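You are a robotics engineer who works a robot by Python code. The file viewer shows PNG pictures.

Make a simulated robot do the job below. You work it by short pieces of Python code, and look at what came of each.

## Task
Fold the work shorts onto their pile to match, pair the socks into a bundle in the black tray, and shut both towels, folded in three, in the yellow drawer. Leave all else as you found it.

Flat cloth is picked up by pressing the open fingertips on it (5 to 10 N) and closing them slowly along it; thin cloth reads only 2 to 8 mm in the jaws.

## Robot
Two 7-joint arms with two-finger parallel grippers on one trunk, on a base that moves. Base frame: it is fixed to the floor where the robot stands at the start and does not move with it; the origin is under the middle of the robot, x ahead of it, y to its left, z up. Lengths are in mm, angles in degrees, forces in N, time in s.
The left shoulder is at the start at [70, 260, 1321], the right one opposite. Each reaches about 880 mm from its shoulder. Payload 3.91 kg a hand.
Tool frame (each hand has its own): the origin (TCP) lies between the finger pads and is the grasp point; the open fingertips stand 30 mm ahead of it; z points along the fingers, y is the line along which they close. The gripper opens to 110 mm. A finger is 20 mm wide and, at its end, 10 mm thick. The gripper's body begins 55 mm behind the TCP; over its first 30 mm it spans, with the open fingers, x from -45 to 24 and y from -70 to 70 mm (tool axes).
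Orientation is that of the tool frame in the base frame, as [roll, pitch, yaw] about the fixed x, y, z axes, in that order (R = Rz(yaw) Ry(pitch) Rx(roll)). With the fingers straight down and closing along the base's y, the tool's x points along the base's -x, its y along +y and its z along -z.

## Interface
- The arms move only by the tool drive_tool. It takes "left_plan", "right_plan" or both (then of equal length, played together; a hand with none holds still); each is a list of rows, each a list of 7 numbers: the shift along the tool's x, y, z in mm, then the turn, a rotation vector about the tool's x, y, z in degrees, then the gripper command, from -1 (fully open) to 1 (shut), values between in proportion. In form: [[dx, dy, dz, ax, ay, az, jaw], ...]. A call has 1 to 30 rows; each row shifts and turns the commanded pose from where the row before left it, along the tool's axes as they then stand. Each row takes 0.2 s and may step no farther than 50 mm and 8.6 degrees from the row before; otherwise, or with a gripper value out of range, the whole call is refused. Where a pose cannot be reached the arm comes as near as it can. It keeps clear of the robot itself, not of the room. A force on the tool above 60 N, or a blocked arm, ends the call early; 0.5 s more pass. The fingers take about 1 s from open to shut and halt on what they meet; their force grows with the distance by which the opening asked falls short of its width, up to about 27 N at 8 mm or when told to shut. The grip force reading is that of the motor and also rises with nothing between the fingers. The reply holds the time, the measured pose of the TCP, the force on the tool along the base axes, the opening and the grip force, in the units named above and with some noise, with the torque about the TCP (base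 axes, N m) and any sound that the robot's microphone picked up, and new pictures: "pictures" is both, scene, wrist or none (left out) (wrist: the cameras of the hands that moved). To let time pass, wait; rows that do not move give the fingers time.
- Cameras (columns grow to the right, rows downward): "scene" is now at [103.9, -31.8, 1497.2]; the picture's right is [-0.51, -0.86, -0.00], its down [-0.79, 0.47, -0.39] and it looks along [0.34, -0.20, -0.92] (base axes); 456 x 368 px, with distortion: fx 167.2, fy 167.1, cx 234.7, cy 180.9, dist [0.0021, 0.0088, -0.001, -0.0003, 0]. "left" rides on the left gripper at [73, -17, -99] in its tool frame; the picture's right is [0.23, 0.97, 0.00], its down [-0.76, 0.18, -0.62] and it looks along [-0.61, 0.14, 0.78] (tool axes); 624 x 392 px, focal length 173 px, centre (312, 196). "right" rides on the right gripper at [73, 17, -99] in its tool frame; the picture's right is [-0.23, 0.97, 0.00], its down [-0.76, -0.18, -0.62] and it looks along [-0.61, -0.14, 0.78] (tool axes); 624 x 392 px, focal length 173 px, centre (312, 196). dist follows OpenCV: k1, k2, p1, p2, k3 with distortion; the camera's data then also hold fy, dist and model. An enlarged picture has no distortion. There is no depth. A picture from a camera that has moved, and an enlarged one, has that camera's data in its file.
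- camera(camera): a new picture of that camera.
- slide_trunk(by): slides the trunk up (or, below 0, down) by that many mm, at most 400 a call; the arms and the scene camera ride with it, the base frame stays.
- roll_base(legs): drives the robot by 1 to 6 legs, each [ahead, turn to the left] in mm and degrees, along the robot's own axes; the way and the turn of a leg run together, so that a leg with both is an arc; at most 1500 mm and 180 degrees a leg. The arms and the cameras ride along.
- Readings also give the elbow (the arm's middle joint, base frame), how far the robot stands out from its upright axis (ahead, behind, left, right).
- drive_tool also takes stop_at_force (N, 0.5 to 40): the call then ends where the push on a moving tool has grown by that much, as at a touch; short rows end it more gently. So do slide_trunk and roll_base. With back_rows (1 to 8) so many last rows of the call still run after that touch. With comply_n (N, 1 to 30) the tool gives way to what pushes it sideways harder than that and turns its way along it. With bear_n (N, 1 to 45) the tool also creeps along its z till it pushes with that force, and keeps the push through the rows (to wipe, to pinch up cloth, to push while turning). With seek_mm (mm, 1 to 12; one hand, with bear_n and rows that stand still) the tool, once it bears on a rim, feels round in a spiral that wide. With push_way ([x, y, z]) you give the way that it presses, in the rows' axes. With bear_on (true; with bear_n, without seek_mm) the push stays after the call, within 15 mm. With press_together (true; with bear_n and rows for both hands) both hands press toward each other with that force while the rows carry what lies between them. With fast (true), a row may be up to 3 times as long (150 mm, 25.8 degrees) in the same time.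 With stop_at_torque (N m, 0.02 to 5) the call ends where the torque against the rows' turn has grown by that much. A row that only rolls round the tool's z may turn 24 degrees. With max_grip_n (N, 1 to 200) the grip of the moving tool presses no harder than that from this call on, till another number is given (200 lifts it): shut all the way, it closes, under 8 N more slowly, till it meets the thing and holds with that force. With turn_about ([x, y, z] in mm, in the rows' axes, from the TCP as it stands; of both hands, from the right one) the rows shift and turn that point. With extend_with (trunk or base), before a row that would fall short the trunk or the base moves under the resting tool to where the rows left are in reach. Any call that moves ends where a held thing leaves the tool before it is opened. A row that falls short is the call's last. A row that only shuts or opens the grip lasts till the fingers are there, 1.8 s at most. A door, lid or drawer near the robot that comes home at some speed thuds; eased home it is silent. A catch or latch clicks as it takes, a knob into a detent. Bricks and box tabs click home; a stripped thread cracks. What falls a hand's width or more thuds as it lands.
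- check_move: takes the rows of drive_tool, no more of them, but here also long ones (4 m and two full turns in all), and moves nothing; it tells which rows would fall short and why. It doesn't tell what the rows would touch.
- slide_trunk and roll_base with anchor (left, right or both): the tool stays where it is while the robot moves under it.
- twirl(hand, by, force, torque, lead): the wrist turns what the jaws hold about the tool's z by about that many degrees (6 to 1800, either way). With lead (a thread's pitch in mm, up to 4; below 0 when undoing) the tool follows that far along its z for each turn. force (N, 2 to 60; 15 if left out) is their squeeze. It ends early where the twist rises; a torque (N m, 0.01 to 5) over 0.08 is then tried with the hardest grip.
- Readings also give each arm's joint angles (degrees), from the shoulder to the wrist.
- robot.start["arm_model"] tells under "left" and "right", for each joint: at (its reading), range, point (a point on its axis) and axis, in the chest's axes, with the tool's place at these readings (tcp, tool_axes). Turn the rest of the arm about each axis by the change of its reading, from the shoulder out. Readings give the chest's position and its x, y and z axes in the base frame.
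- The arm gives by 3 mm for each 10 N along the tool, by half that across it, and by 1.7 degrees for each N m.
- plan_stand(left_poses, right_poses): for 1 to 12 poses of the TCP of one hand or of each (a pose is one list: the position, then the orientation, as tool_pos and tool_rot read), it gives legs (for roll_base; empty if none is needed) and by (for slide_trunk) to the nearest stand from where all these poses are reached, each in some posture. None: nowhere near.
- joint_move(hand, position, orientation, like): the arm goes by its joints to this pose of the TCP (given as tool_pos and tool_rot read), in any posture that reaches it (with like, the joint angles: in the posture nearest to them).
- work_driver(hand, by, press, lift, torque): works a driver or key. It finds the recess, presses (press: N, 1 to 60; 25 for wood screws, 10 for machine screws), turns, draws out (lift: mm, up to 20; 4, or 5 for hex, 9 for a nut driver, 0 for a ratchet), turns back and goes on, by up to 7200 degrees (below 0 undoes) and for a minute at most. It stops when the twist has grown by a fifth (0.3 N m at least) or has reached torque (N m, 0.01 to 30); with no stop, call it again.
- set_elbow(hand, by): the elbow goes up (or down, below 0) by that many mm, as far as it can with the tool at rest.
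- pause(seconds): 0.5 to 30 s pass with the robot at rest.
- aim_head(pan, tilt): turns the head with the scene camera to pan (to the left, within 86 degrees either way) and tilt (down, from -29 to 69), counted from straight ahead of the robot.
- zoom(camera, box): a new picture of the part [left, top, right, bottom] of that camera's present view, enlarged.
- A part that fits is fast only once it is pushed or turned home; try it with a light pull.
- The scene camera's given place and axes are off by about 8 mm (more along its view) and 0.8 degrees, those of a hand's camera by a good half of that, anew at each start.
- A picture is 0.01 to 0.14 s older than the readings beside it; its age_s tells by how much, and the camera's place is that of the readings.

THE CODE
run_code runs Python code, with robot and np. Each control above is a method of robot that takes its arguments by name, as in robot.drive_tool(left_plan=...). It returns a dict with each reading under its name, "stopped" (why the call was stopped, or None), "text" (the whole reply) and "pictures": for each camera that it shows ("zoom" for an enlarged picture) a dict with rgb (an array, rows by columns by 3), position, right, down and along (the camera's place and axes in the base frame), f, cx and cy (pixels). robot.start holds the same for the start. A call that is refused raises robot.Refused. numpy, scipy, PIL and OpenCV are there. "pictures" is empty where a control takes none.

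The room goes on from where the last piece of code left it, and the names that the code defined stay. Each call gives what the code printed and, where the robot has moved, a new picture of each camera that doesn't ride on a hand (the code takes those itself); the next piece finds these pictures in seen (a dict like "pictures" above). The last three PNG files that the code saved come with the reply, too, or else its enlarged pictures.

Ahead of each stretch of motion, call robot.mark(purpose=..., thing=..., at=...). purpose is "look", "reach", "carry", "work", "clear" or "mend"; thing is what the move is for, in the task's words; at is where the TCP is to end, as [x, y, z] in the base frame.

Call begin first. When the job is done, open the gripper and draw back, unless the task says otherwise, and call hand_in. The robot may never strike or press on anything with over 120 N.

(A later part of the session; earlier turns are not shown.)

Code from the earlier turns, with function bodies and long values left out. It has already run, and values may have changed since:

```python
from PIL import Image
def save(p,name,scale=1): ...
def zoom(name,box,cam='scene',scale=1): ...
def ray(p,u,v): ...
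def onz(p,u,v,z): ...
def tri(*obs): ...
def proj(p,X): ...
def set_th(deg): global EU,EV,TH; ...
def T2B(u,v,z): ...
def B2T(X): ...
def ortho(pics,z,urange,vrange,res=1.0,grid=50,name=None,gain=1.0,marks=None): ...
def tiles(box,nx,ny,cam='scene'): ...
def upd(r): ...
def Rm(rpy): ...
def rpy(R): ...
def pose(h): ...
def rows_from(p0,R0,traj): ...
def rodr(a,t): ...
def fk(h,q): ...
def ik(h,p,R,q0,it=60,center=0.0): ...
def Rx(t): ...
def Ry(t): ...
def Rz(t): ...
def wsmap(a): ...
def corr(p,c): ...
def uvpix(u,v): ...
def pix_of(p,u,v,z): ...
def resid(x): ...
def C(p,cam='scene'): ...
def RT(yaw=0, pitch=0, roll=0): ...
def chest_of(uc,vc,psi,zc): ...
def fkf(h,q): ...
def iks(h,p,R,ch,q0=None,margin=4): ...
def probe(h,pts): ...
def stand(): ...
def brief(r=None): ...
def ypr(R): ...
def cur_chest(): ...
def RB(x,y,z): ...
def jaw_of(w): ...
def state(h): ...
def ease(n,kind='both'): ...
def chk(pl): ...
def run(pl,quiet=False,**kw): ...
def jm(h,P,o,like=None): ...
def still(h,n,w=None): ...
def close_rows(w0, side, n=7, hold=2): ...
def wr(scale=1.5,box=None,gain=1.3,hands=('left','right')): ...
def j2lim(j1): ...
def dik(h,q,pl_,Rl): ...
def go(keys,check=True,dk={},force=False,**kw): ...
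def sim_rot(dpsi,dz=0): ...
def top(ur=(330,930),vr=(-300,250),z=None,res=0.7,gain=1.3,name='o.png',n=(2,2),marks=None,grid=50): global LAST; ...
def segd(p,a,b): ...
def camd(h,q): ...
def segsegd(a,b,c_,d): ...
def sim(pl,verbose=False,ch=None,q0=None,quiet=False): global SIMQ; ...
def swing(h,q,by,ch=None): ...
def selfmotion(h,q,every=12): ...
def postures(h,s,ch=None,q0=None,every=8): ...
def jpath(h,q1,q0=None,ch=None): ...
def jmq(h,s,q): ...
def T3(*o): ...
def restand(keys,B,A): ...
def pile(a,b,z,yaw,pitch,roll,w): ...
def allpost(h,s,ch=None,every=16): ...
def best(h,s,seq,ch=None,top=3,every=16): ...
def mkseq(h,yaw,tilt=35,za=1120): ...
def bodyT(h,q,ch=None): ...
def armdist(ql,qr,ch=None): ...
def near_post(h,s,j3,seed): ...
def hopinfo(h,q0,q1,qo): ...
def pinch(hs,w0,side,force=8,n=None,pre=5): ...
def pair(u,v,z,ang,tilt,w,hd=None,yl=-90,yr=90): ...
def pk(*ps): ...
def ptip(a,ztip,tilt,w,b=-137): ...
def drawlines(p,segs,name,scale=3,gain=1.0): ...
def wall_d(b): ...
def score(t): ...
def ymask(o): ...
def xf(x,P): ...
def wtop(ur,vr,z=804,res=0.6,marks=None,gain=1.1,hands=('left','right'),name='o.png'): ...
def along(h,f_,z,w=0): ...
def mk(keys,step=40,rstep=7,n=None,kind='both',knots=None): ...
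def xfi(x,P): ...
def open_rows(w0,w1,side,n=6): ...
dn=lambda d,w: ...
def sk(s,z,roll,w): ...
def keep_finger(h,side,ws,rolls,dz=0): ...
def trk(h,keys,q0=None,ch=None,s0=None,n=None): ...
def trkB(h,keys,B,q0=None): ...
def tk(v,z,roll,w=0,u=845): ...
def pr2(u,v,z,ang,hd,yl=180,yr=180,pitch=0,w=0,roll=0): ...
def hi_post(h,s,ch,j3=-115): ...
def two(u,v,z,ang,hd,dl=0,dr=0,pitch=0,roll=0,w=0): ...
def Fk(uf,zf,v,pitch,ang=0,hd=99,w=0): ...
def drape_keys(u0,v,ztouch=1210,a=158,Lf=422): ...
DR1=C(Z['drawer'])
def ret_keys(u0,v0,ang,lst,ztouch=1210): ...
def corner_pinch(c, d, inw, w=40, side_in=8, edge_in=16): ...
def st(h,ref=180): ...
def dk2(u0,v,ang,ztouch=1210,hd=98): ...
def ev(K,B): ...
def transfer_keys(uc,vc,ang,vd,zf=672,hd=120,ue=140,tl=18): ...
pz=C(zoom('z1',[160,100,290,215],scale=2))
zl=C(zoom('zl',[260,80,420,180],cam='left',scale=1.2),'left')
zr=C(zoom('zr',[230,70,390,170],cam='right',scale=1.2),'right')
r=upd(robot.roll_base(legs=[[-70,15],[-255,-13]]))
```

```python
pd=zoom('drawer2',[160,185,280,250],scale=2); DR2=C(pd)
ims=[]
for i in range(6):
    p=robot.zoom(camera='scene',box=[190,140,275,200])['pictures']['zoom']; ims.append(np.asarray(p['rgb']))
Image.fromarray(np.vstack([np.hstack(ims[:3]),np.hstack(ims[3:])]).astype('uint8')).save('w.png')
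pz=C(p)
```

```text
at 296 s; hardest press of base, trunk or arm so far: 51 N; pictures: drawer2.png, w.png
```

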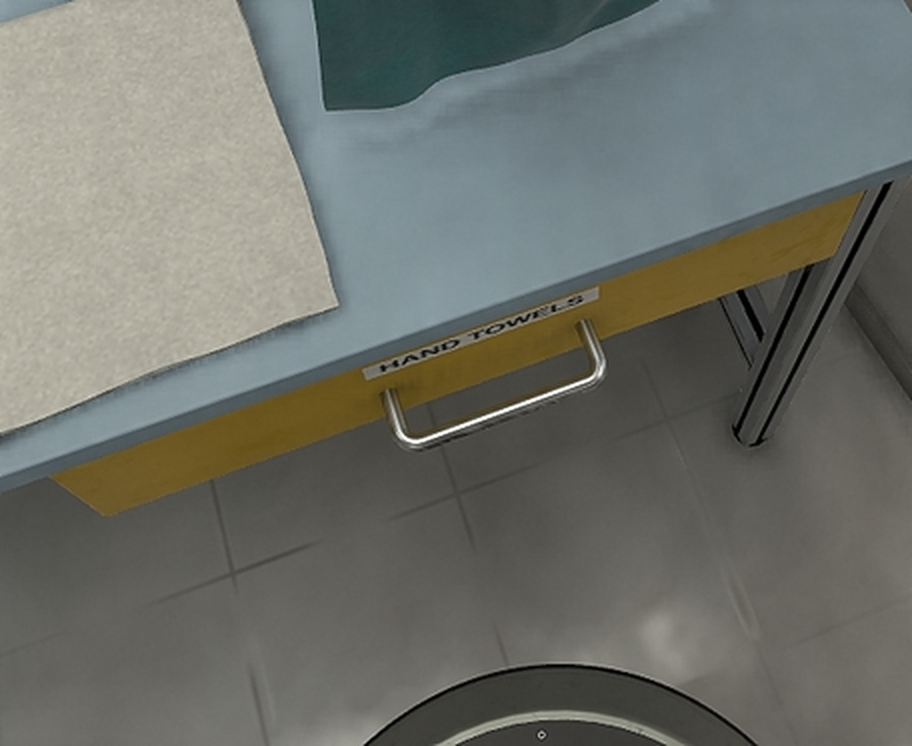

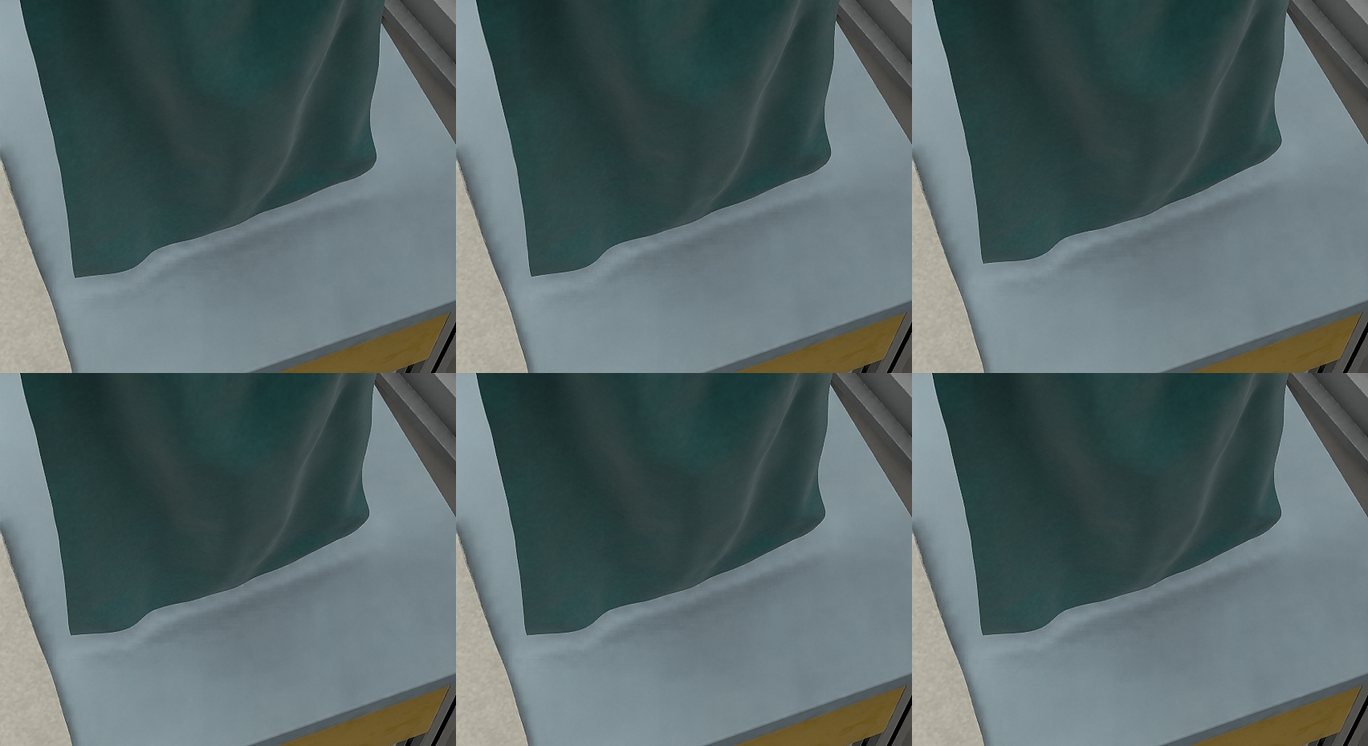

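```python
robot.mark(purpose='work',thing='teal towel',at=T2B(330,-575,836).tolist())
zt=1200; u0=455; v0=-477
K=[Fk(u0+us-25,zt-d,v0,pt,hd=98) for us,d,pt in [(-18,-14,9),(28,13,8),(74,60,10),(112,100,12),(138,126,12)]]
r=go(pk(*K),step=24,rstep=3)
p=zoom('z1',[165,100,285,200],scale=2)
top((300,800),(-740,-220),z=804,res=0.7,gain=1.3);None
```

```text
12 rows: every row is in reach
  sim left chest margin 18.2 cam 192 err 0 qmin [107, -4, -132, 63, -68, 20, -4] qmax [128, 4, -112, 100, -57, 25, 20] elbow zmin 1440 vmin -194
  sim right chest margin 18.3 cam 192 err 0 qmin [101, -4, -131, 43, -69, 23, -48] qmax [125, 18, -114, 97, -55, 30, -27] elbow zmin 1403 vmin -720
  arm-arm axis distance 165
t 298.6 stand (np.float64(-107.5), np.float64(-281.6), np.float64(-15.7), 1350.9)
  left T [ 560.1 -379.2 1104.3] ypr [-179.9  -12.2    0. ] F [-0.7, 0.3, 0.2] w 3.9 g 27.4 q [106, -3, -128, 61, -60, 20, -6] elb [ 369. -191. 1434.]
  right T [ 560.2 -575.2 1104.8] ypr [179.9 -12.1   0. ] F [0.3, -0.1, -0.2] w 4.2 g 23.7 q [101, -4, -131, 43, -56, 30, -49] elb [ 261. -604. 1403.]
at 300 s; hardest press of base, trunk or arm so far: 51 N; pictures: scene, z1.png, o.png
```

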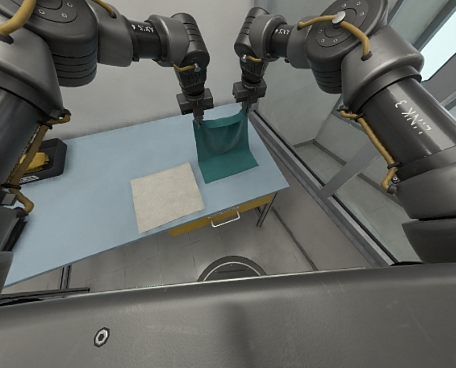

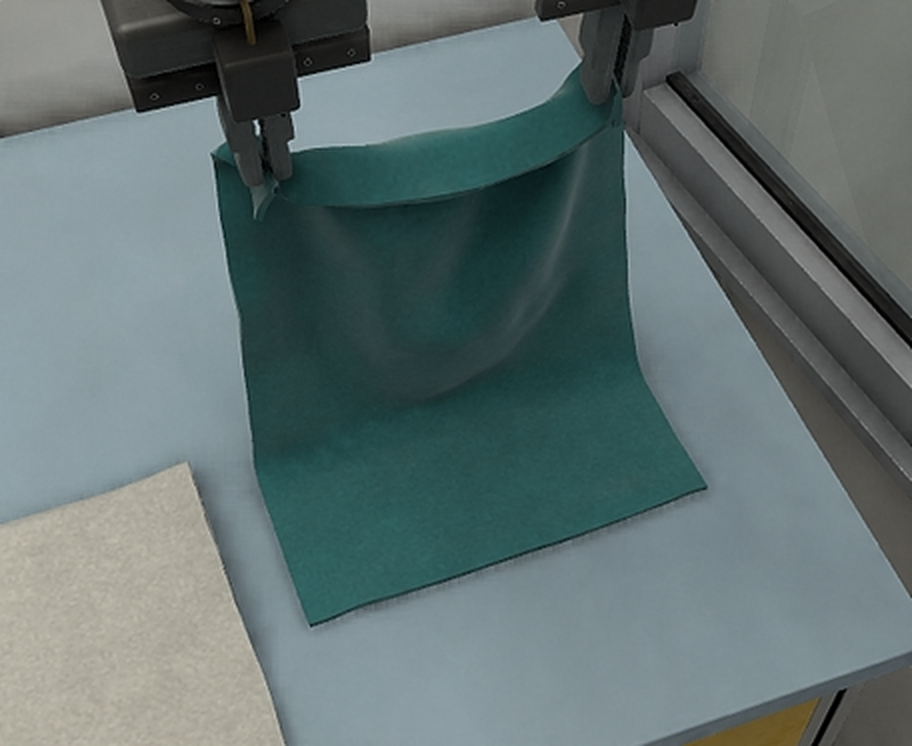

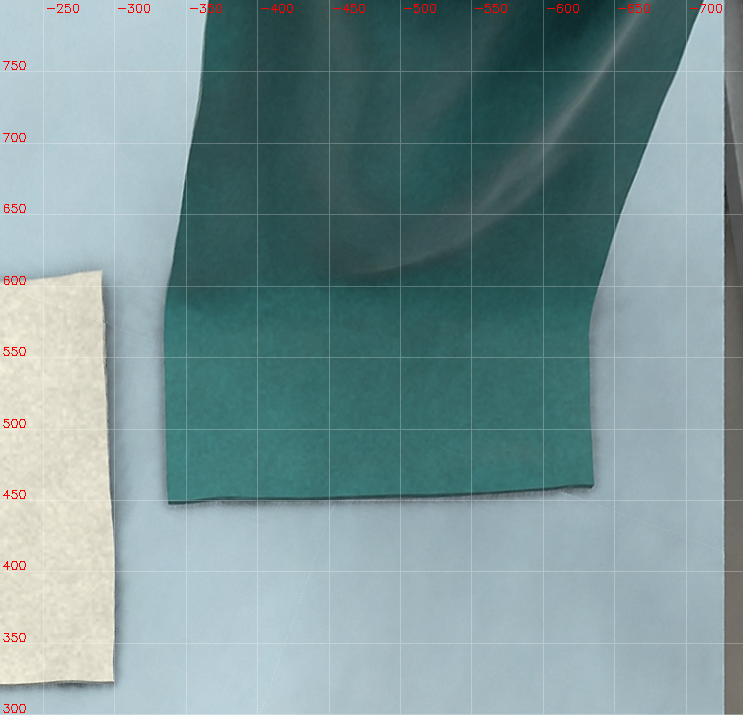

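```python
E0t=[(449,-338),(460,-636)]
K2=[Fk(536,1052,-479,10,ang=1,hd=98),Fk(482,1005,-482,6,ang=2,hd=98),Fk(423,947,-484,2,ang=2,hd=98)]
r=go(pk(*K2),step=24,rstep=3)
p=zoom('z1',[165,100,285,200],scale=2)
top((300,800),(-740,-220),z=810,res=0.7,gain=1.3);None
```

```text
9 rows: every row is in reach
  sim left chest margin 19.2 cam 188 err 0 qmin [94, -3, -128, 63, -60, 7, -5] qmax [105, -1, -123, 81, -58, 19, 11] elbow zmin 1361 vmin -189
  sim right chest margin 19.5 cam 189 err 0 qmin [94, -3, -130, 46, -57, 11, -49] qmax [101, 10, -125, 76, -56, 28, -40] elbow zmin 1360 vmin -692
  arm-arm axis distance 166
t 302.1 stand (np.float64(-107.5), np.float64(-281.6), np.float64(-15.6), 1351.6)
  left T [ 418.1 -385.8  977.4] ypr [-177.9   -1.9    0. ] F [-0.1, -0.3, 0.4] w 3.9 g 26.8 q [94, -1, -122, 81, -59, 6, 11] elb [ 382. -181. 1359.]
  right T [ 425.2 -582.1  976.8] ypr [-1.779e+02 -2.200e+00 -1.000e-01] F [0.3, 0.1, -0.3] w 4.2 g 24.2 q [93, 11, -122, 75, -58, 9, -41] elb [ 239. -696. 1353.]
at 302 s; hardest press of base, trunk or arm so far: 51 N; pictures: scene, z1.png, o.png
```

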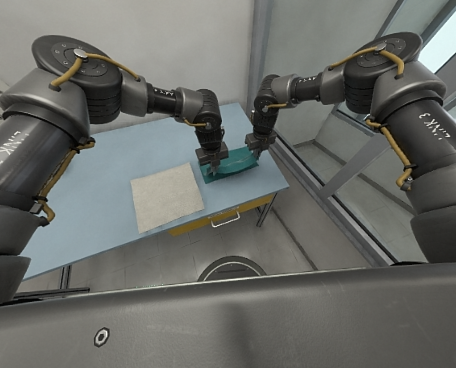

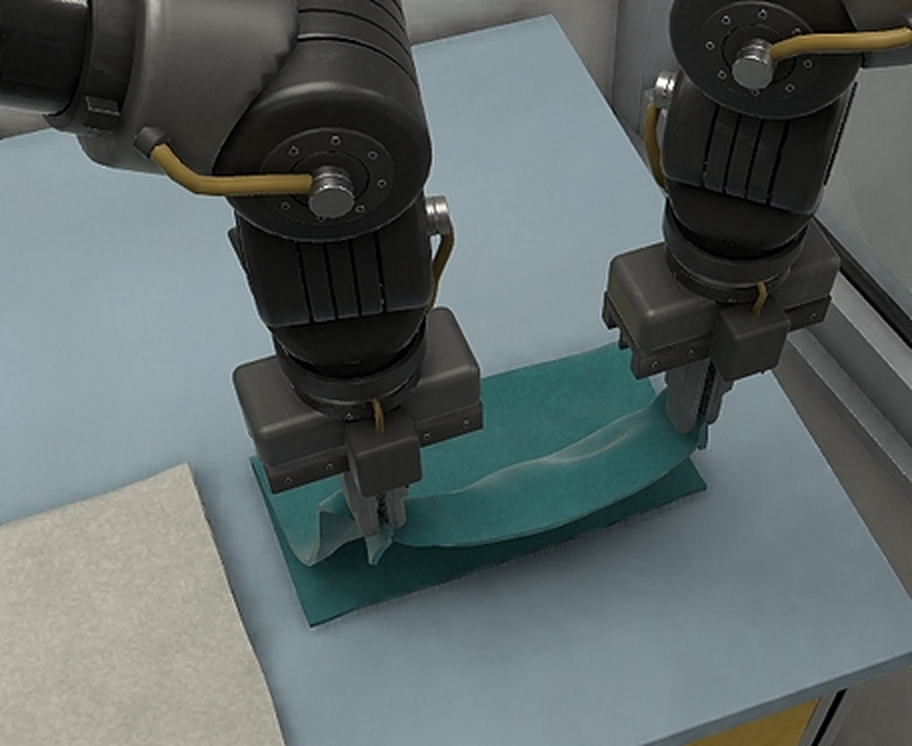

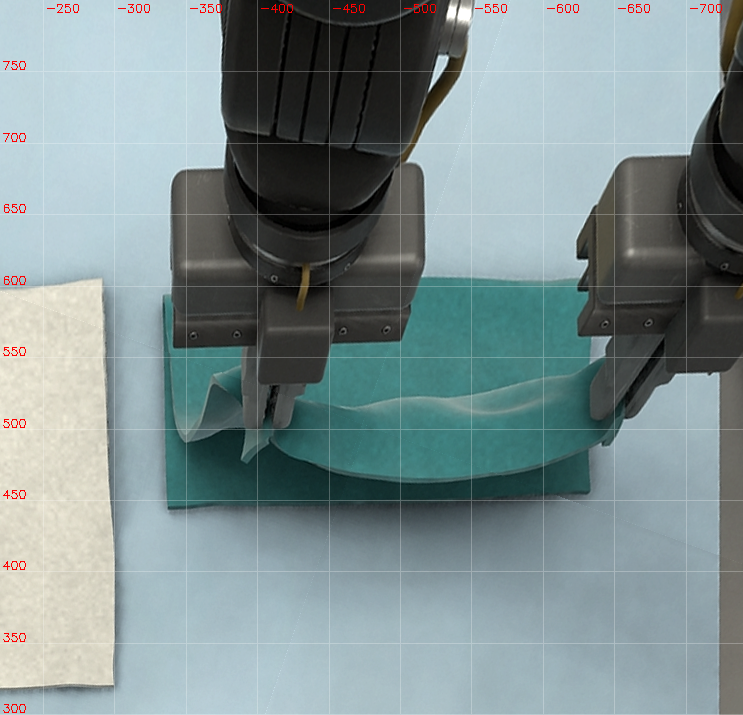

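```python
r=go(pk(Fk(395,898,-485,1,ang=2,hd=98),Fk(360,850,-486,0,ang=2,hd=98),Fk(344,818,-486.5,0,ang=2,hd=98),Fk(341,806,-487,0,ang=2,hd=98)),step=26,rstep=3)
wtop((260,500),(-680,-290),z=804,res=0.6)
top((280,680),(-700,-260),z=806,res=0.6,gain=1.2,name='o2.png');None
```

```text
8 rows: every row is in reach
  sim left chest margin 15.5 cam 183 err 0 qmin [77, -6, -128, 76, -59, -4, 11] qmax [93, -1, -122, 81, -52, 6, 13] elbow zmin 1249 vmin -207
  sim right chest margin 33.3 cam 183 err 0 qmin [78, 11, -127, 75, -58, -3, -41] qmax [92, 14, -123, 79, -49, 8, -40] elbow zmin 1257 vmin -712
  arm-arm axis distance 191
t 304.7 stand (np.float64(-107.5), np.float64(-281.6), np.float64(-15.6), 1351.7)
  left T [ 337.7 -388.7  836.5] ypr [-1.781e+02  1.000e-01  0.000e+00] F [-0.5, -0.1, 3.2] w 3.9 g 27.1 q [75, -5, -124, 75, -55, -6, 10] elb [ 357. -199. 1239.]
  right T [ 344.1 -585.2  836.5] ypr [-177.9    0.2    0. ] F [0.3, -0.2, 0.2] w 4.2 g 24.6 q [77, 14, -124, 77, -51, -4, -43] elb [ 217. -713. 1252.]
at 305 s; hardest press of base, trunk or arm so far: 51 N; pictures: scene, o.png, o2.png
```

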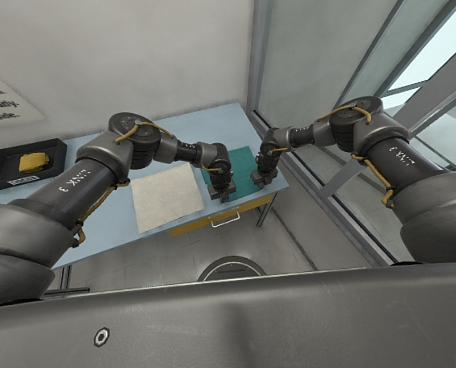

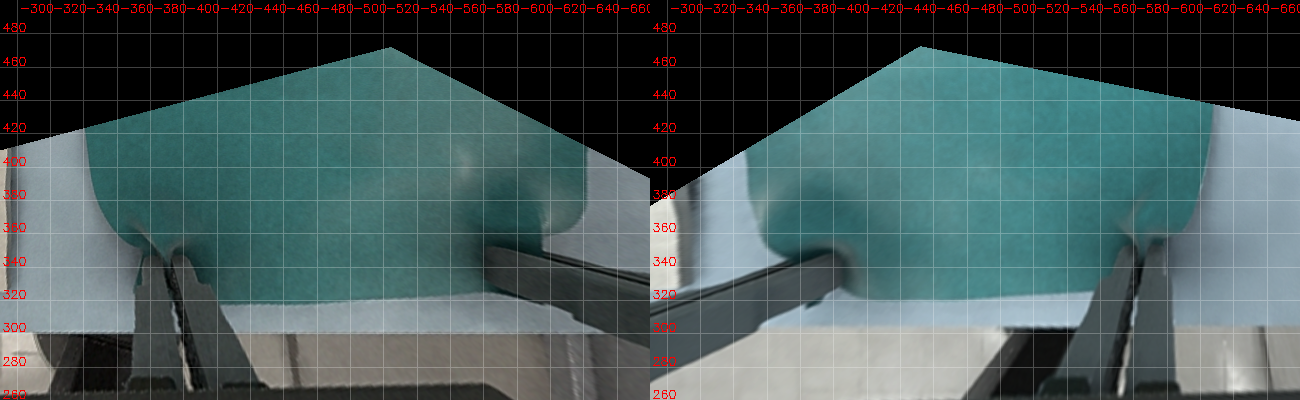

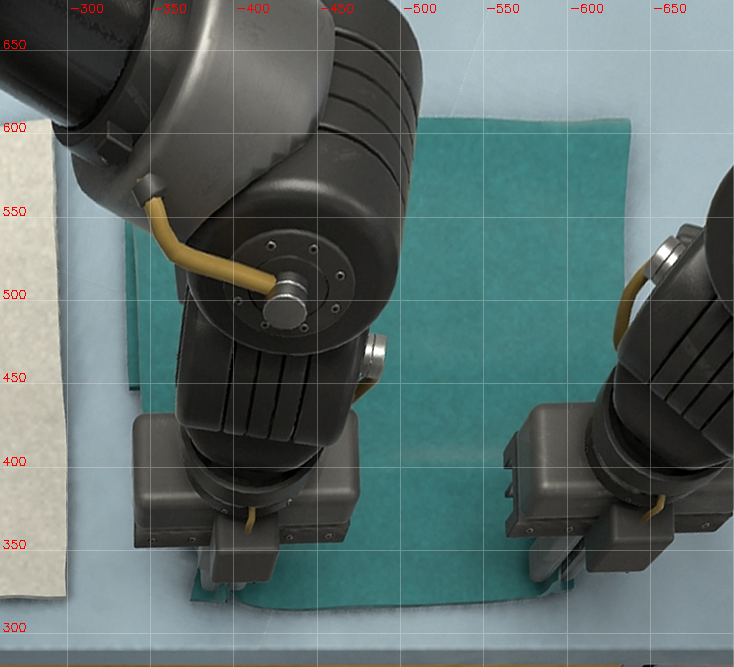

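```python
pl={'left_plan':still('left',3,0)+open_rows(4,42,+1,6)+[[0,0,0,0,0,0,jaw_of(42)]],'right_plan':still('right',3,0)+open_rows(4,42,-1,6)+[[0,0,0,0,0,0,jaw_of(42)]]}
r=run(pl,bear_n=3)
wtop((260,500),(-680,-290),z=804,res=0.6)
print(B2T(DR2['position']))
for nm,a,b in [('postL',(341,340),(390,392)),('postR',(527,382),(586,323)),('cornerL',(338,391),(411,443)),('cornerR',(516,433),(598,378)),('frontBL',(88,293),(108,515)),('frontBR',(778,456),(832,257))]:
    print(nm,T3((DR1,a[0]/2,a[1]/2),(DR2,b[0]/2,b[1]/2)),[B2T(onz(DR2,b[0]/2,b[1]/2,z)).round().tolist() for z in (660,690,720)])
```

```text
t 306.9 stand (np.float64(-107.5), np.float64(-281.6), np.float64(-15.6), 1351.8)
  left T [ 337.1 -369.   836.1] ypr [-1.781e+02 -0.000e+00  1.000e-01] F [-1.0, -0.3, 0.6] w 42.0 g 0.2 q [75, -2, -124, 79, -55, -8, 10] elb [ 365. -182. 1240.]
  right T [ 345.  -603.7  834. ] ypr [-177.8    0.2   -0.2] F [-0.3, 0.7, 3.1] w 41.7 g 0.0 q [77, 16, -125, 76, -50, -3, -45] elb [ 211. -723. 1252.]
[  15.54823897 -325.83173694 1532.41340428]
postL (array([ 299.9, -310.8,  690. ]), [0.3, 0.3]) [[310.0, -310.0, 660.0], [300.0, -311.0, 690.0], [290.0, -312.0, 720.0]]
postR (array([ 302.4, -453.9,  682.3]), [0.3, 0.3]) [[310.0, -457.0, 660.0], [300.0, -452.0, 690.0], [290.0, -448.0, 720.0]]
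cornerL (array([ 261.4, -314.6,  693.4]), [0.4, 0.4]) [[271.0, -314.0, 660.0], [262.0, -314.0, 690.0], [253.0, -315.0, 720.0]]
cornerR (array([ 263.6, -448.8,  681.3]), [1.5, 1.5]) [[269.0, -450.0, 660.0], [260.0, -446.0, 690.0], [252.0, -442.0, 720.0]]
frontBL (array([310.8, -97.9, 609. ]), [1.2, 1.2]) [[295.0, -111.0, 660.0], [286.0, -119.0, 690.0], [276.0, -126.0, 720.0]]
frontBR (array([ 299.7, -653.3,  645.2]), [1.5, 1.5]) [[294.0, -646.0, 660.0], [285.0, -635.0, 690.0], [275.0, -624.0, 720.0]]
at 307 s; hardest press of base, trunk or arm so far: 51 N; pictures: scene, o.png
```

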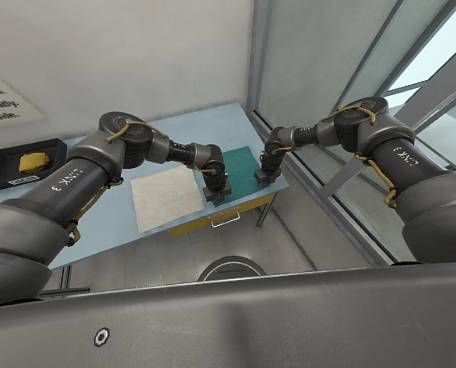

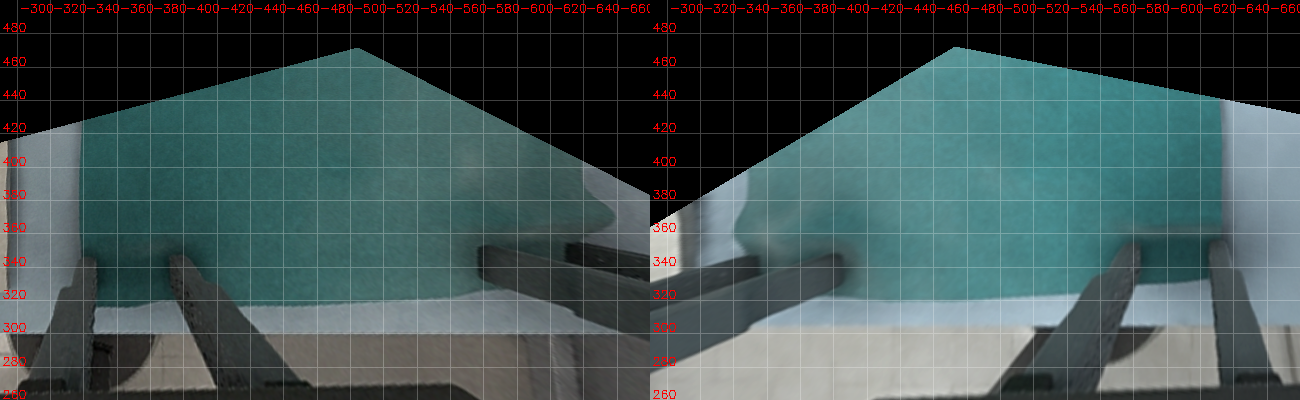

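```python
def hk(ub,vb,zb,tau,back=12,w=32):
    t=np.radians(tau); return (ub-back*np.sin(t),vb,zb+back*np.cos(t),90,0,-tau,w)
def col_d(h,q,ch):
    # distance of arm axis points to the column (robot frame box)
    P,Q,E,W5,W6=fkf(h,q); sh=np.array([70,260 if h=='left' else -260,0.]); pts=[a+(b-a)*t for a,b in ((E,W5),(W5,W6),(W6,P)) for t in np.linspace(0,1,6)]
    return min(np.hypot(max(p[0]+60,0),max(abs(p[1])-100,0)) for p in pts)
for vb in (-400,-425):
  for B in [stand(),(-107.5,-281.6,-25,1352),(-200,-270,-5,1352)]:
    ch=chest_of(*B)
    k0=st('right'); k0[2]=885
    keys=[k0,(250,-520,890,130,0,-15,36),hk(260,vb,688,42,110),hk(260,vb,688,42,12)]
    a=trk('right',keys,ch=ch,s0=st('right'))
    q=a[-1]; s0=np.array(keys[-1]); print(vb,B,a)
    for D,tau in [(100,32),(200,24),(260,22),(310,22)]:
        k=hk(260-D,vb,688,tau); b=trk('right',[k],q0=q,ch=ch,s0=s0); q=b[-1]; s0=np.array(k); print('    ',D,b,round(col_d('right',np.array(q,float),ch)))
```

```text
-400 (np.float64(-107.5), np.float64(-281.6), np.float64(-15.6), 1351.8) (12.5, 115, 7, 2, 143, [40, 5, -132, 74, 23, -61, 9])
     100 (21.9, 123, 0, 15, 291, [37, 10, -132, 87, 21, -68, 8]) 248
     200 (25.4, 116, 0, 10, 288, [33, 12, -137, 95, 23, -74, 8]) 173
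     260 (23.1, 110, 0, 2, 291, [29, 10, -146, 96, 42, -77, -2]) 121
     310 (21.1, 110, 0, 2, 308, [17, 11, -146, 91, 73, -73, -32]) 74
-400 (-107.5, -281.6, -25, 1352) (14.0, 115, 0, 2, 159, [42, -2, -134, 69, 15, -56, 13])
     100 (15.3, 129, 0, 13, 296, [40, 4, -133, 84, 10, -64, 12]) 257
     200 (20.9, 122, 0, 12, 284, [36, 8, -135, 93, 10, -71, 13]) 192
     260 (21.4, 117, 0, 2, 285, [35, 7, -145, 97, 17, -75, 15]) 140
     310 (22.3, 113, 0, 2, 294, [22, 11, -146, 94, 59, -72, -27]) 91
-400 (-200, -270, -5, 1352) (27.1, 119, 0, 10, 166, [45, 11, -127, 70, 11, -57, 23])
     100 (28.3, 133, 0, 21, 306, [41, 16, -124, 85, 5, -64, 23]) 318
     200 (32.6, 127, 0, 23, 294, [36, 19, -124, 94, 3, -70, 24]) 248
     260 (31.7, 122, 0, 14, 295, [35, 17, -133, 98, 10, -75, 26]) 193
     310 (26.5, 119, 0, 2, 309, [35, 12, -145, 99, 18, -80, 31]) 145
-425 (np.float64(-107.5), np.float64(-281.6), np.float64(-15.6), 1351.8) (24.8, 111, 0, 2, 143, [35, 11, -123, 75, 31, -56, -7])
     100 (26.7, 125, 0, 22, 267, [32, 16, -125, 88, 31, -64, -9]) 252
     200 (30.2, 118, 0, 15, 264, [29, 18, -132, 96, 37, -70, -10]) 185
     260 (26.9, 113, 0, 2, 267, [28, 14, -145, 97, 50, -74, -11]) 132
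     310 (24.8, 113, 0, 2, 287, [18, 15, -145, 93, 73, -71, -33]) 94
-425 (-107.5, -281.6, -25, 1352) (18.1, 116, 0, 2, 159, [41, 2, -132, 70, 18, -54, 6])
     100 (19.4, 130, 0, 15, 274, [39, 8, -131, 85, 14, -62, 6]) 265
     200 (25.0, 122, 0, 12, 263, [36, 12, -135, 95, 15, -69, 6]) 198
     260 (25.6, 117, 0, 2, 264, [35, 11, -146, 98, 27, -72, 4]) 151
     310 (26.1, 116, 0, 2, 273, [24, 15, -145, 96, 59, -69, -28]) 116
-425 (-200, -270, -5, 1352) (30.8, 118, 0, 9, 166, [43, 14, -124, 71, 15, -55, 17])
     100 (32.0, 133, 0, 23, 283, [40, 20, -123, 86, 10, -62, 17]) 324
     200 (36.3, 126, 0, 22, 272, [36, 23, -125, 96, 10, -69, 18]) 254
     260 (34.9, 121, 0, 12, 273, [35, 20, -135, 99, 19, -73, 19]) 198
     310 (30.3, 112, 0, 2, 290, [32, 16, -146, 99, 43, -76, 6]) 154
at 307 s; hardest press of base, trunk or arm so far: 51 N; pictures: none, as the robot has not moved
```

```python
kr=st('right'); kr[2]=880; kr[6]=40
kl=st('left'); kl[2]=880; kl[6]=40
keys={'right':[kr,(245,-530,880,132,0,-16,36),hk(262,-420,688,42,95,34)],
      'left':[kl,(400,-365,935,228,0,0,38),(458,-364,950,272,0,0,36)]}
robot.mark(purpose='reach',thing='yellow drawer',at=T2B(*hk(262,-420,688,42,12)[:3]).tolist())
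r=go(keys,step=36,rstep=7)
wr(scale=1.4,gain=1.2)
```

```text
21 rows: every row is in reach
  sim left chest margin 20.1 cam 180 err 0 qmin [77, -1, -123, 66, -73, -8, 11] qmax [83, 5, -105, 88, -56, -2, 80] elbow zmin 1248 vmin -180
  sim right chest margin 24.2 cam 112 err 0 qmin [46, 7, -146, 78, -54, -74, -44] qmax [82, 31, -112, 116, 48, -3, 21] elbow zmin 1072 vmin -798
  arm-arm axis distance 221
t 311.6 stand (np.float64(-107.5), np.float64(-281.6), np.float64(-15.7), 1350.6)
  left T [ 458.8 -363.9  949.8] ypr [-88.   -0.1  -0.3] F [-0.4, 0.0, 0.0] w 36.0 g 0.1 q [81, 4, -104, 65, -74, -2, 80] elb [ 386. -153. 1285.]
  right T [ 199.2 -420.2  756.7] ypr [ 89.7  -0.3 -41.9] F [0.8, 0.0, 0.5] w 35.7 g 0.1 q [43, 9, -142, 93, 52, -73, -13] elb [ 108. -655. 1059.]
at 312 s; hardest press of base, trunk or arm so far: 51 N; pictures: scene, w.png
```

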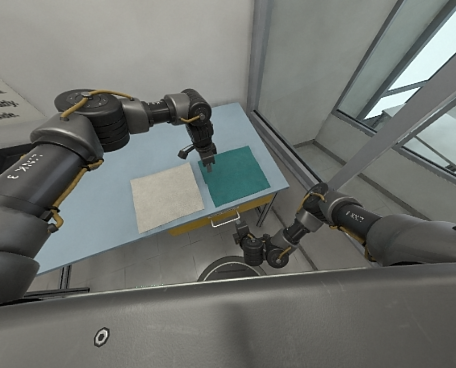

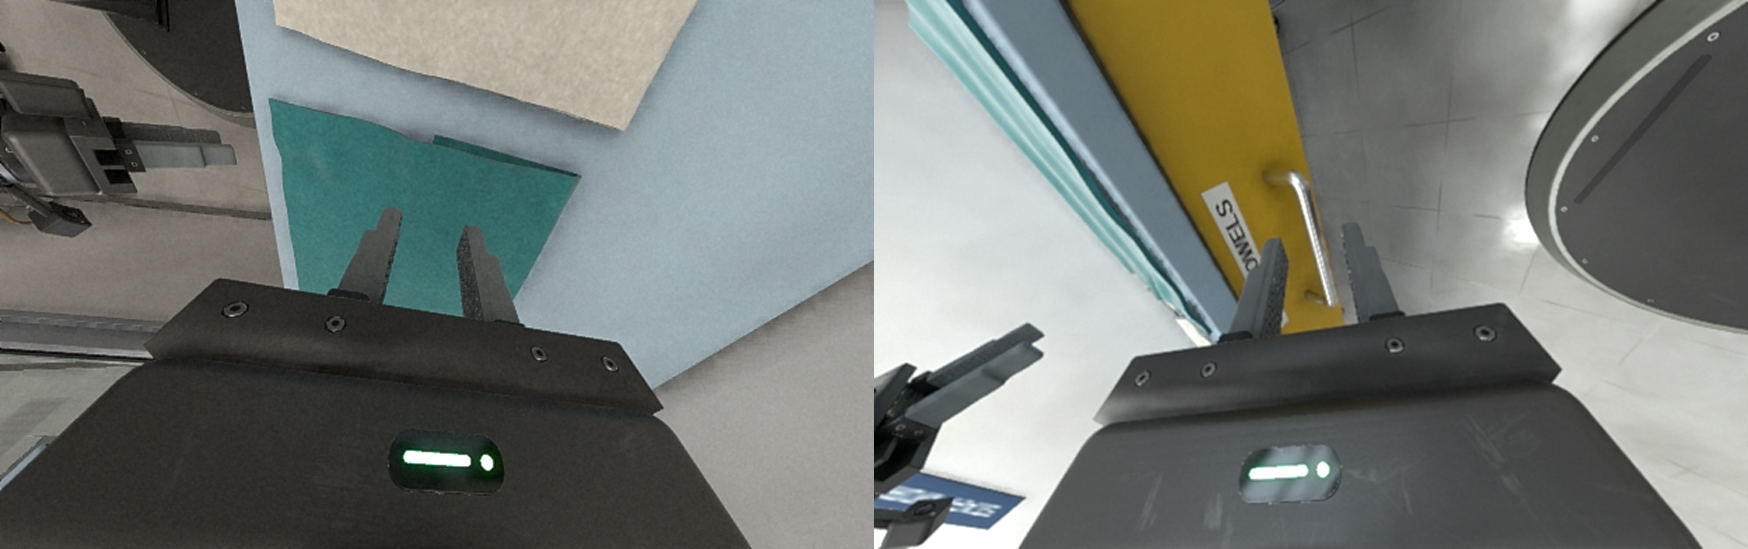

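```python
zr=C(zoom('zr',[240,100,400,240],cam='right',scale=1.5),'right')
ph=C(zoom('z1',[200,195,260,243],scale=2))
top((280,680),(-700,60),z=806,res=0.7,gain=1.2,name='o2.png',n=(3,2));None
```

```text
at 312 s; hardest press of base, trunk or arm so far: 51 N; pictures: zr.png, z1.png, o2.png
```

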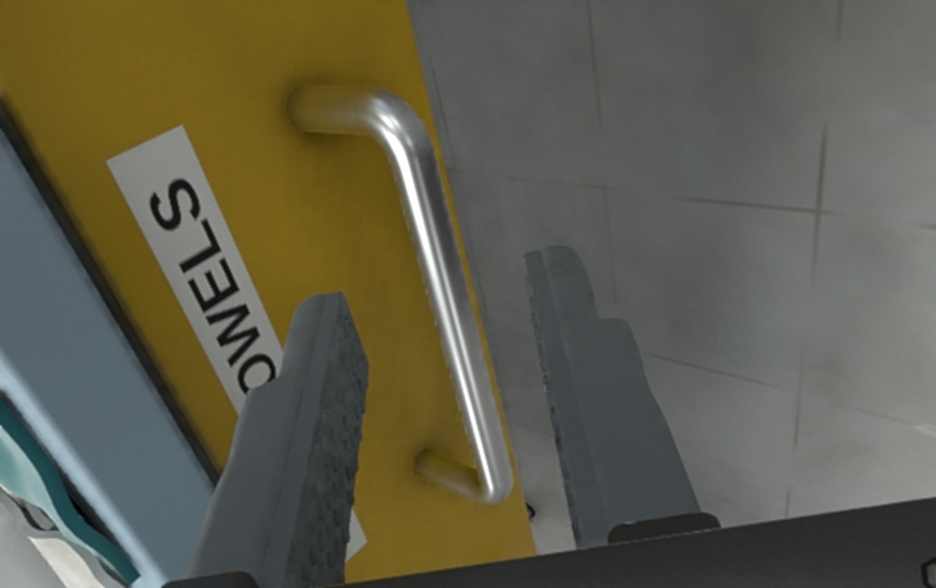

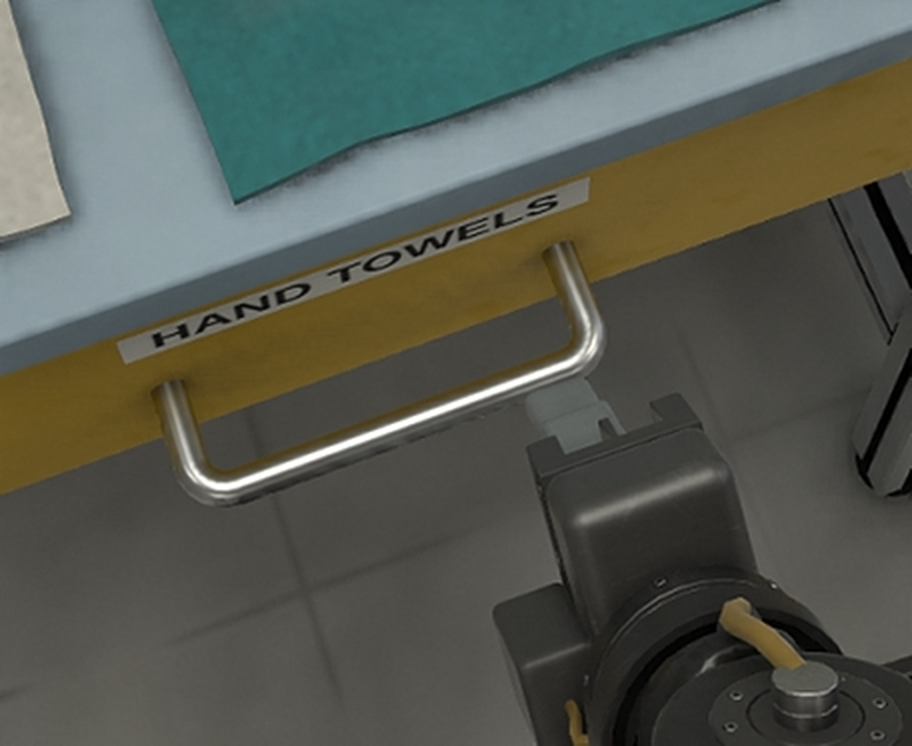

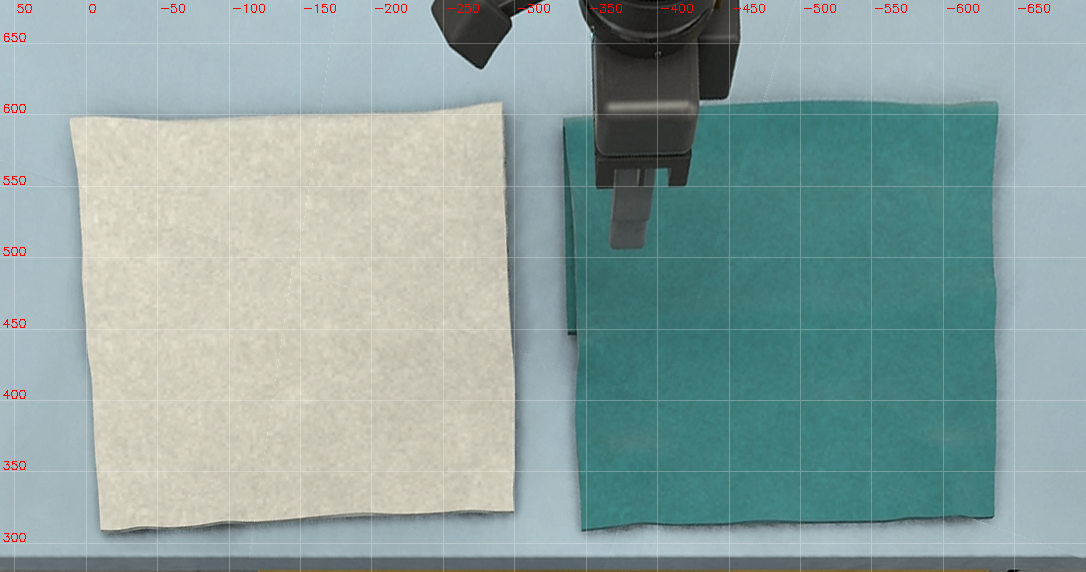

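```python
for nm,a,b in [('postR',(308,109),(558,252)),('postL',(428,464),(169,393)),('labelBR',(182,126),(589,203)),('labelTR',(107,161),(588,178)),('cR',(400,118),(583,350)),('cL',(492,487),(205,481))]:
    print(nm,T3((zr,a[0]/1.5,a[1]/1.5),(ph,b[0]/2,b[1]/2)))
# plane of the bar seen by the wrist camera, cut with the plane seen by the head
def plane(p,a,b):
    o,d1=ray(p,*a); _,d2=ray(p,*b); n=np.cross(d1,d2); n/=np.linalg.norm(n); return n,n@o
n1,c1=plane(zr,(420/1.5,180/1.5),(486/1.5,440/1.5)); n2,c2=plane(ph,(270/2,476/2),(540/2,376/2))
for v in (-340,-420):
    X=np.linalg.solve(np.array([n1,n2,EV]),np.array([c1,c2,v])); print(B2T(X).round(1))
```

```text
postR (array([ 297.4, -448.1,  694.9]), [1.5, 1.5])
postL (array([ 297.8, -309.5,  693.2]), [0.1, 0.1])
labelBR (array([ 297.4, -458.1,  731.8]), [1.7, 1.7])
labelTR (array([ 298.6, -457.8,  752. ]), [1.5, 1.5])
cR (array([ 263.1, -444.9,  692.9]), [0.5, 0.5])
cL (array([ 265.3, -312.2,  692.7]), [0.1, 0.1])
[ 258.8 -340.   695.6]
[ 259.6 -420.   694.4]
at 312 s; hardest press of base, trunk or arm so far: 51 N; pictures: none, as the robot has not moved
```

```python
UB,VB,ZB=259.5,-418,694
r=go({'right':[hk(UB,VB,ZB,42,45,32),hk(UB,VB,ZB,42,13,32)]},step=24)
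if r and not r.get('stopped'):
    r=run({'right_plan':[[0,0,0,0,0,0,1.0]]})
    robot.mark(purpose='work',thing='yellow drawer',at=T2B(*hk(UB-290,VB,ZB,24,13)[:3]).tolist())
    r=go({'right':[hk(UB-24,VB,ZB,42,13,0)]},step=8,kind='in',dk=dict(stop_at_force=22))
wr(scale=1.4,gain=1.2,hands=('right',))
```

```text
4 rows: every row is in reach
  sim right chest margin 25.5 cam 118 err 0 qmin [36, 10, -137, 77, 30, -70, -11] qmax [41, 11, -125, 91, 47, -58, -5] elbow zmin 1037 vmin -659
  arm-arm axis distance 323
t 313.7 stand (np.float64(-107.5), np.float64(-281.6), np.float64(-15.7), 1350.8)
  left T [ 458.4 -364.4  949.7] ypr [-88.1  -0.1  -0.3] F [-0.6, 0.0, 0.2] w 36.0 g 0.1 q [81, 4, -104, 65, -73, -2, 80] elb [ 386. -153. 1285.]
  right T [ 252.1 -418.   705.3] ypr [ 90.2  -0.3 -41.9] F [0.6, 0.0, 0.2] w 32.7 g 0.0 q [34, 12, -120, 77, 32, -57, -11] elb [  65. -650. 1030.]
  * left_mean force [-0.37, 0.05, 0.14]
  * right_mean force [1.0, 0.04, 0.79]
t 314.6 stand (np.float64(-107.5), np.float64(-281.6), np.float64(-15.6), 1350.8)
  left T [ 458.4 -364.4  949.7] ypr [-88.1  -0.1  -0.3] F [-0.4, 0.1, 0.1] w 36.0 g 0.0 q [81, 4, -104, 65, -73, -2, 80] elb [ 386. -153. 1285.]
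  right T [ 252.6 -418.1  705.4] ypr [ 90.5  -0.4 -41.9] F [1.5, 0.0, 1.4] w 11.7 g 26.7 q [34, 12, -120, 77, 32, -57, -12] elb [  66. -650. 1030.]
4 rows: every row is in reach
  sim right chest margin 25.9 cam 132 err 0 qmin [33, 12, -124, 77, 32, -59, -13] qmax [34, 12, -121, 78, 38, -57, -12] elbow zmin 1027 vmin -651
  arm-arm axis distance 323
t 316.0 stand (np.float64(-107.5), np.float64(-281.6), np.float64(-15.7), 1350.8)
  left T [ 458.2 -364.3  949.8] ypr [-88.1  -0.1  -0.3] F [-0.4, 0.0, 0.0] w 36.0 g 0.0 q [81, 4, -104, 65, -73, -2, 80] elb [ 386. -153. 1285.]
  right T [ 228.1 -418.4  705.3] ypr [ 90.7  -0.3 -42.5] F [3.9, -0.8, 7.2] w 11.7 g 26.9 q [33, 12, -125, 78, 39, -58, -14] elb [  59. -652. 1027.]
at 316 s; hardest press of base, trunk or arm so far: 51 N; pictures: scene, w.png
```

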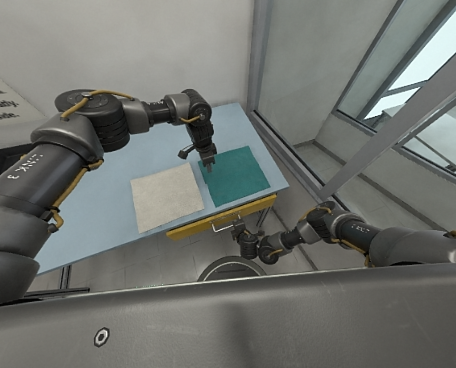

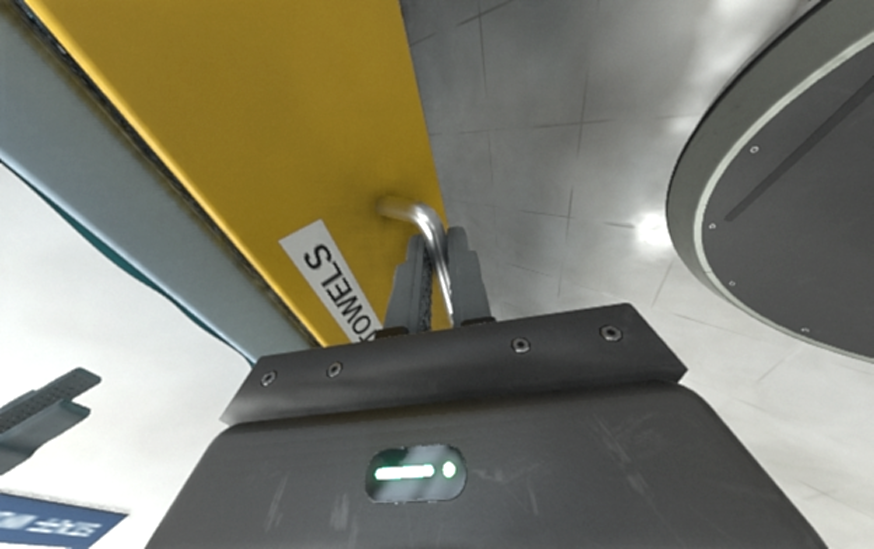

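```python
r=go({'right':[hk(UB-110,VB,ZB+2,35,13,0),hk(UB-200,VB,ZB+2,27,13,0)]},step=22)
p=zoom('z1',[150,170,310,290],scale=2)
wr(scale=1.4,gain=1.2,hands=('right',))
```

```text
9 rows: every row is in reach
  sim right chest margin 26.3 cam 116 err 0 qmin [28, 12, -137, 80, 39, -71, -20] qmax [33, 15, -125, 95, 52, -59, -14] elbow zmin 1013 vmin -667
  arm-arm axis distance 344
t 318.3 stand (np.float64(-107.5), np.float64(-281.6), np.float64(-15.7), 1351.1)
  left T [ 458.3 -364.8  949.6] ypr [-88.1  -0.1  -0.3] F [-0.3, -0.1, 0.4] w 36.0 g 0.1 q [81, 4, -104, 65, -73, -2, 79] elb [ 386. -153. 1285.]
  right T [  54.2 -419.5  707.7] ypr [ 90.2  -0.7 -27.4] F [4.9, -4.8, 8.4] w 11.7 g 27.3 q [22, 17, -129, 94, 58, -68, -34] elb [ -20. -670. 1002.]
at 318 s; hardest press of base, trunk or arm so far: 51 N; pictures: scene, z1.png, w.png
```

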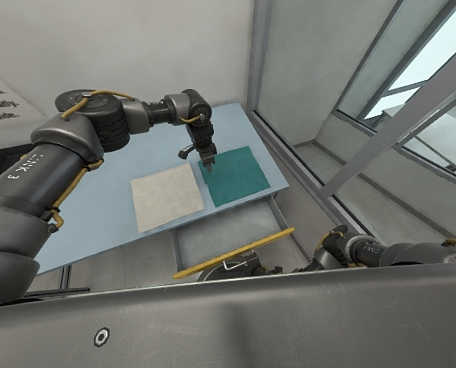

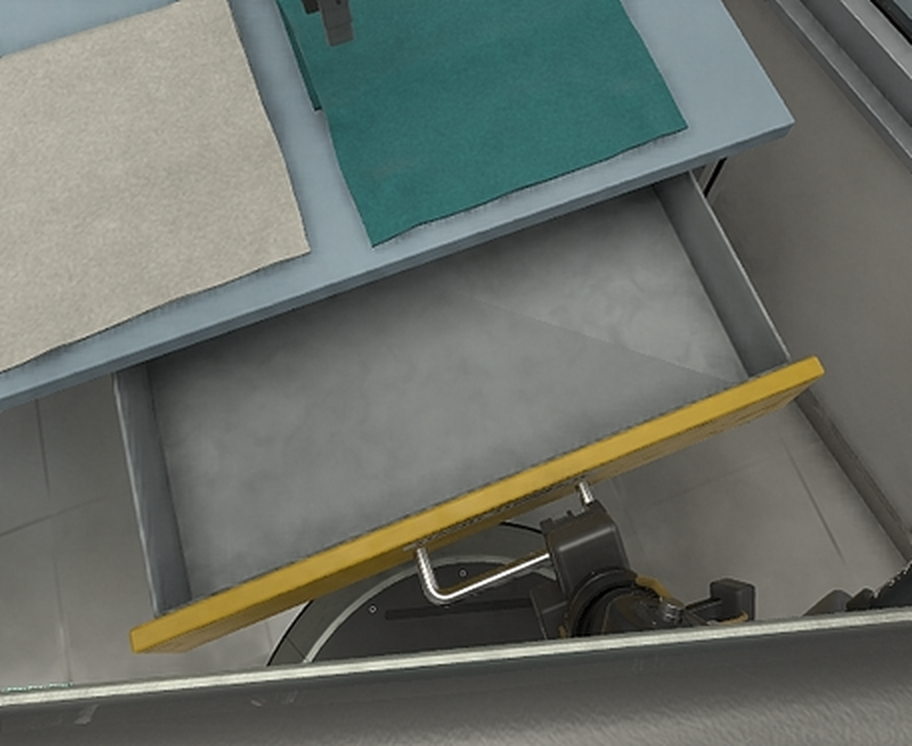

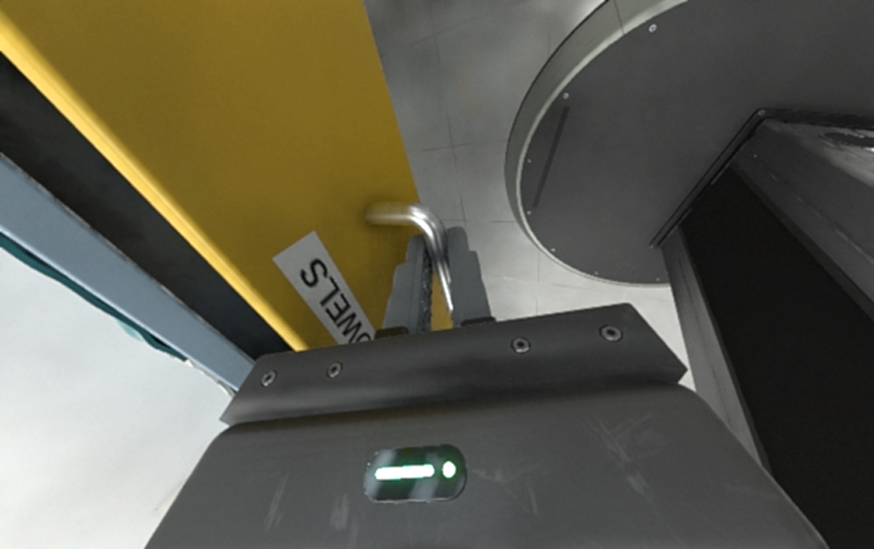

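```python
r=go({'right':[hk(UB-297,VB-2.5,ZB+3.5,24,13,0)]},step=12,kind='lin',dk=dict(stop_at_force=12))
p=zoom('z1',[150,170,310,290],scale=2)
wr(scale=1.4,gain=1.2)
```

```text
9 rows: every row is in reach
  sim right chest margin 24.4 cam 123 err 0 qmin [16, 15, -142, 94, 61, -69, -44] qmax [22, 17, -131, 95, 81, -68, -34] elbow zmin 988 vmin -668
  arm-arm axis distance 482
t 322.8 stand (np.float64(-107.5), np.float64(-281.6), np.float64(-15.6), 1351.8)
  left T [ 458.5 -364.9  949.5] ypr [-88.1  -0.1  -0.3] F [-0.3, -0.1, 0.3] w 36.0 g 0.1 q [81, 4, -104, 65, -73, -2, 79] elb [ 386. -153. 1286.]
  right T [ -43.5 -420.3  708.2] ypr [ 90.3  -0.3 -23.6] F [5.3, -7.3, 3.2] w 11.7 g 27.0 q [5, 21, -121, 95, 73, -59, -56] elb [-127. -663.  990.]
at 323 s; hardest press of base, trunk or arm so far: 51 N; pictures: scene, z1.png, w.png
```

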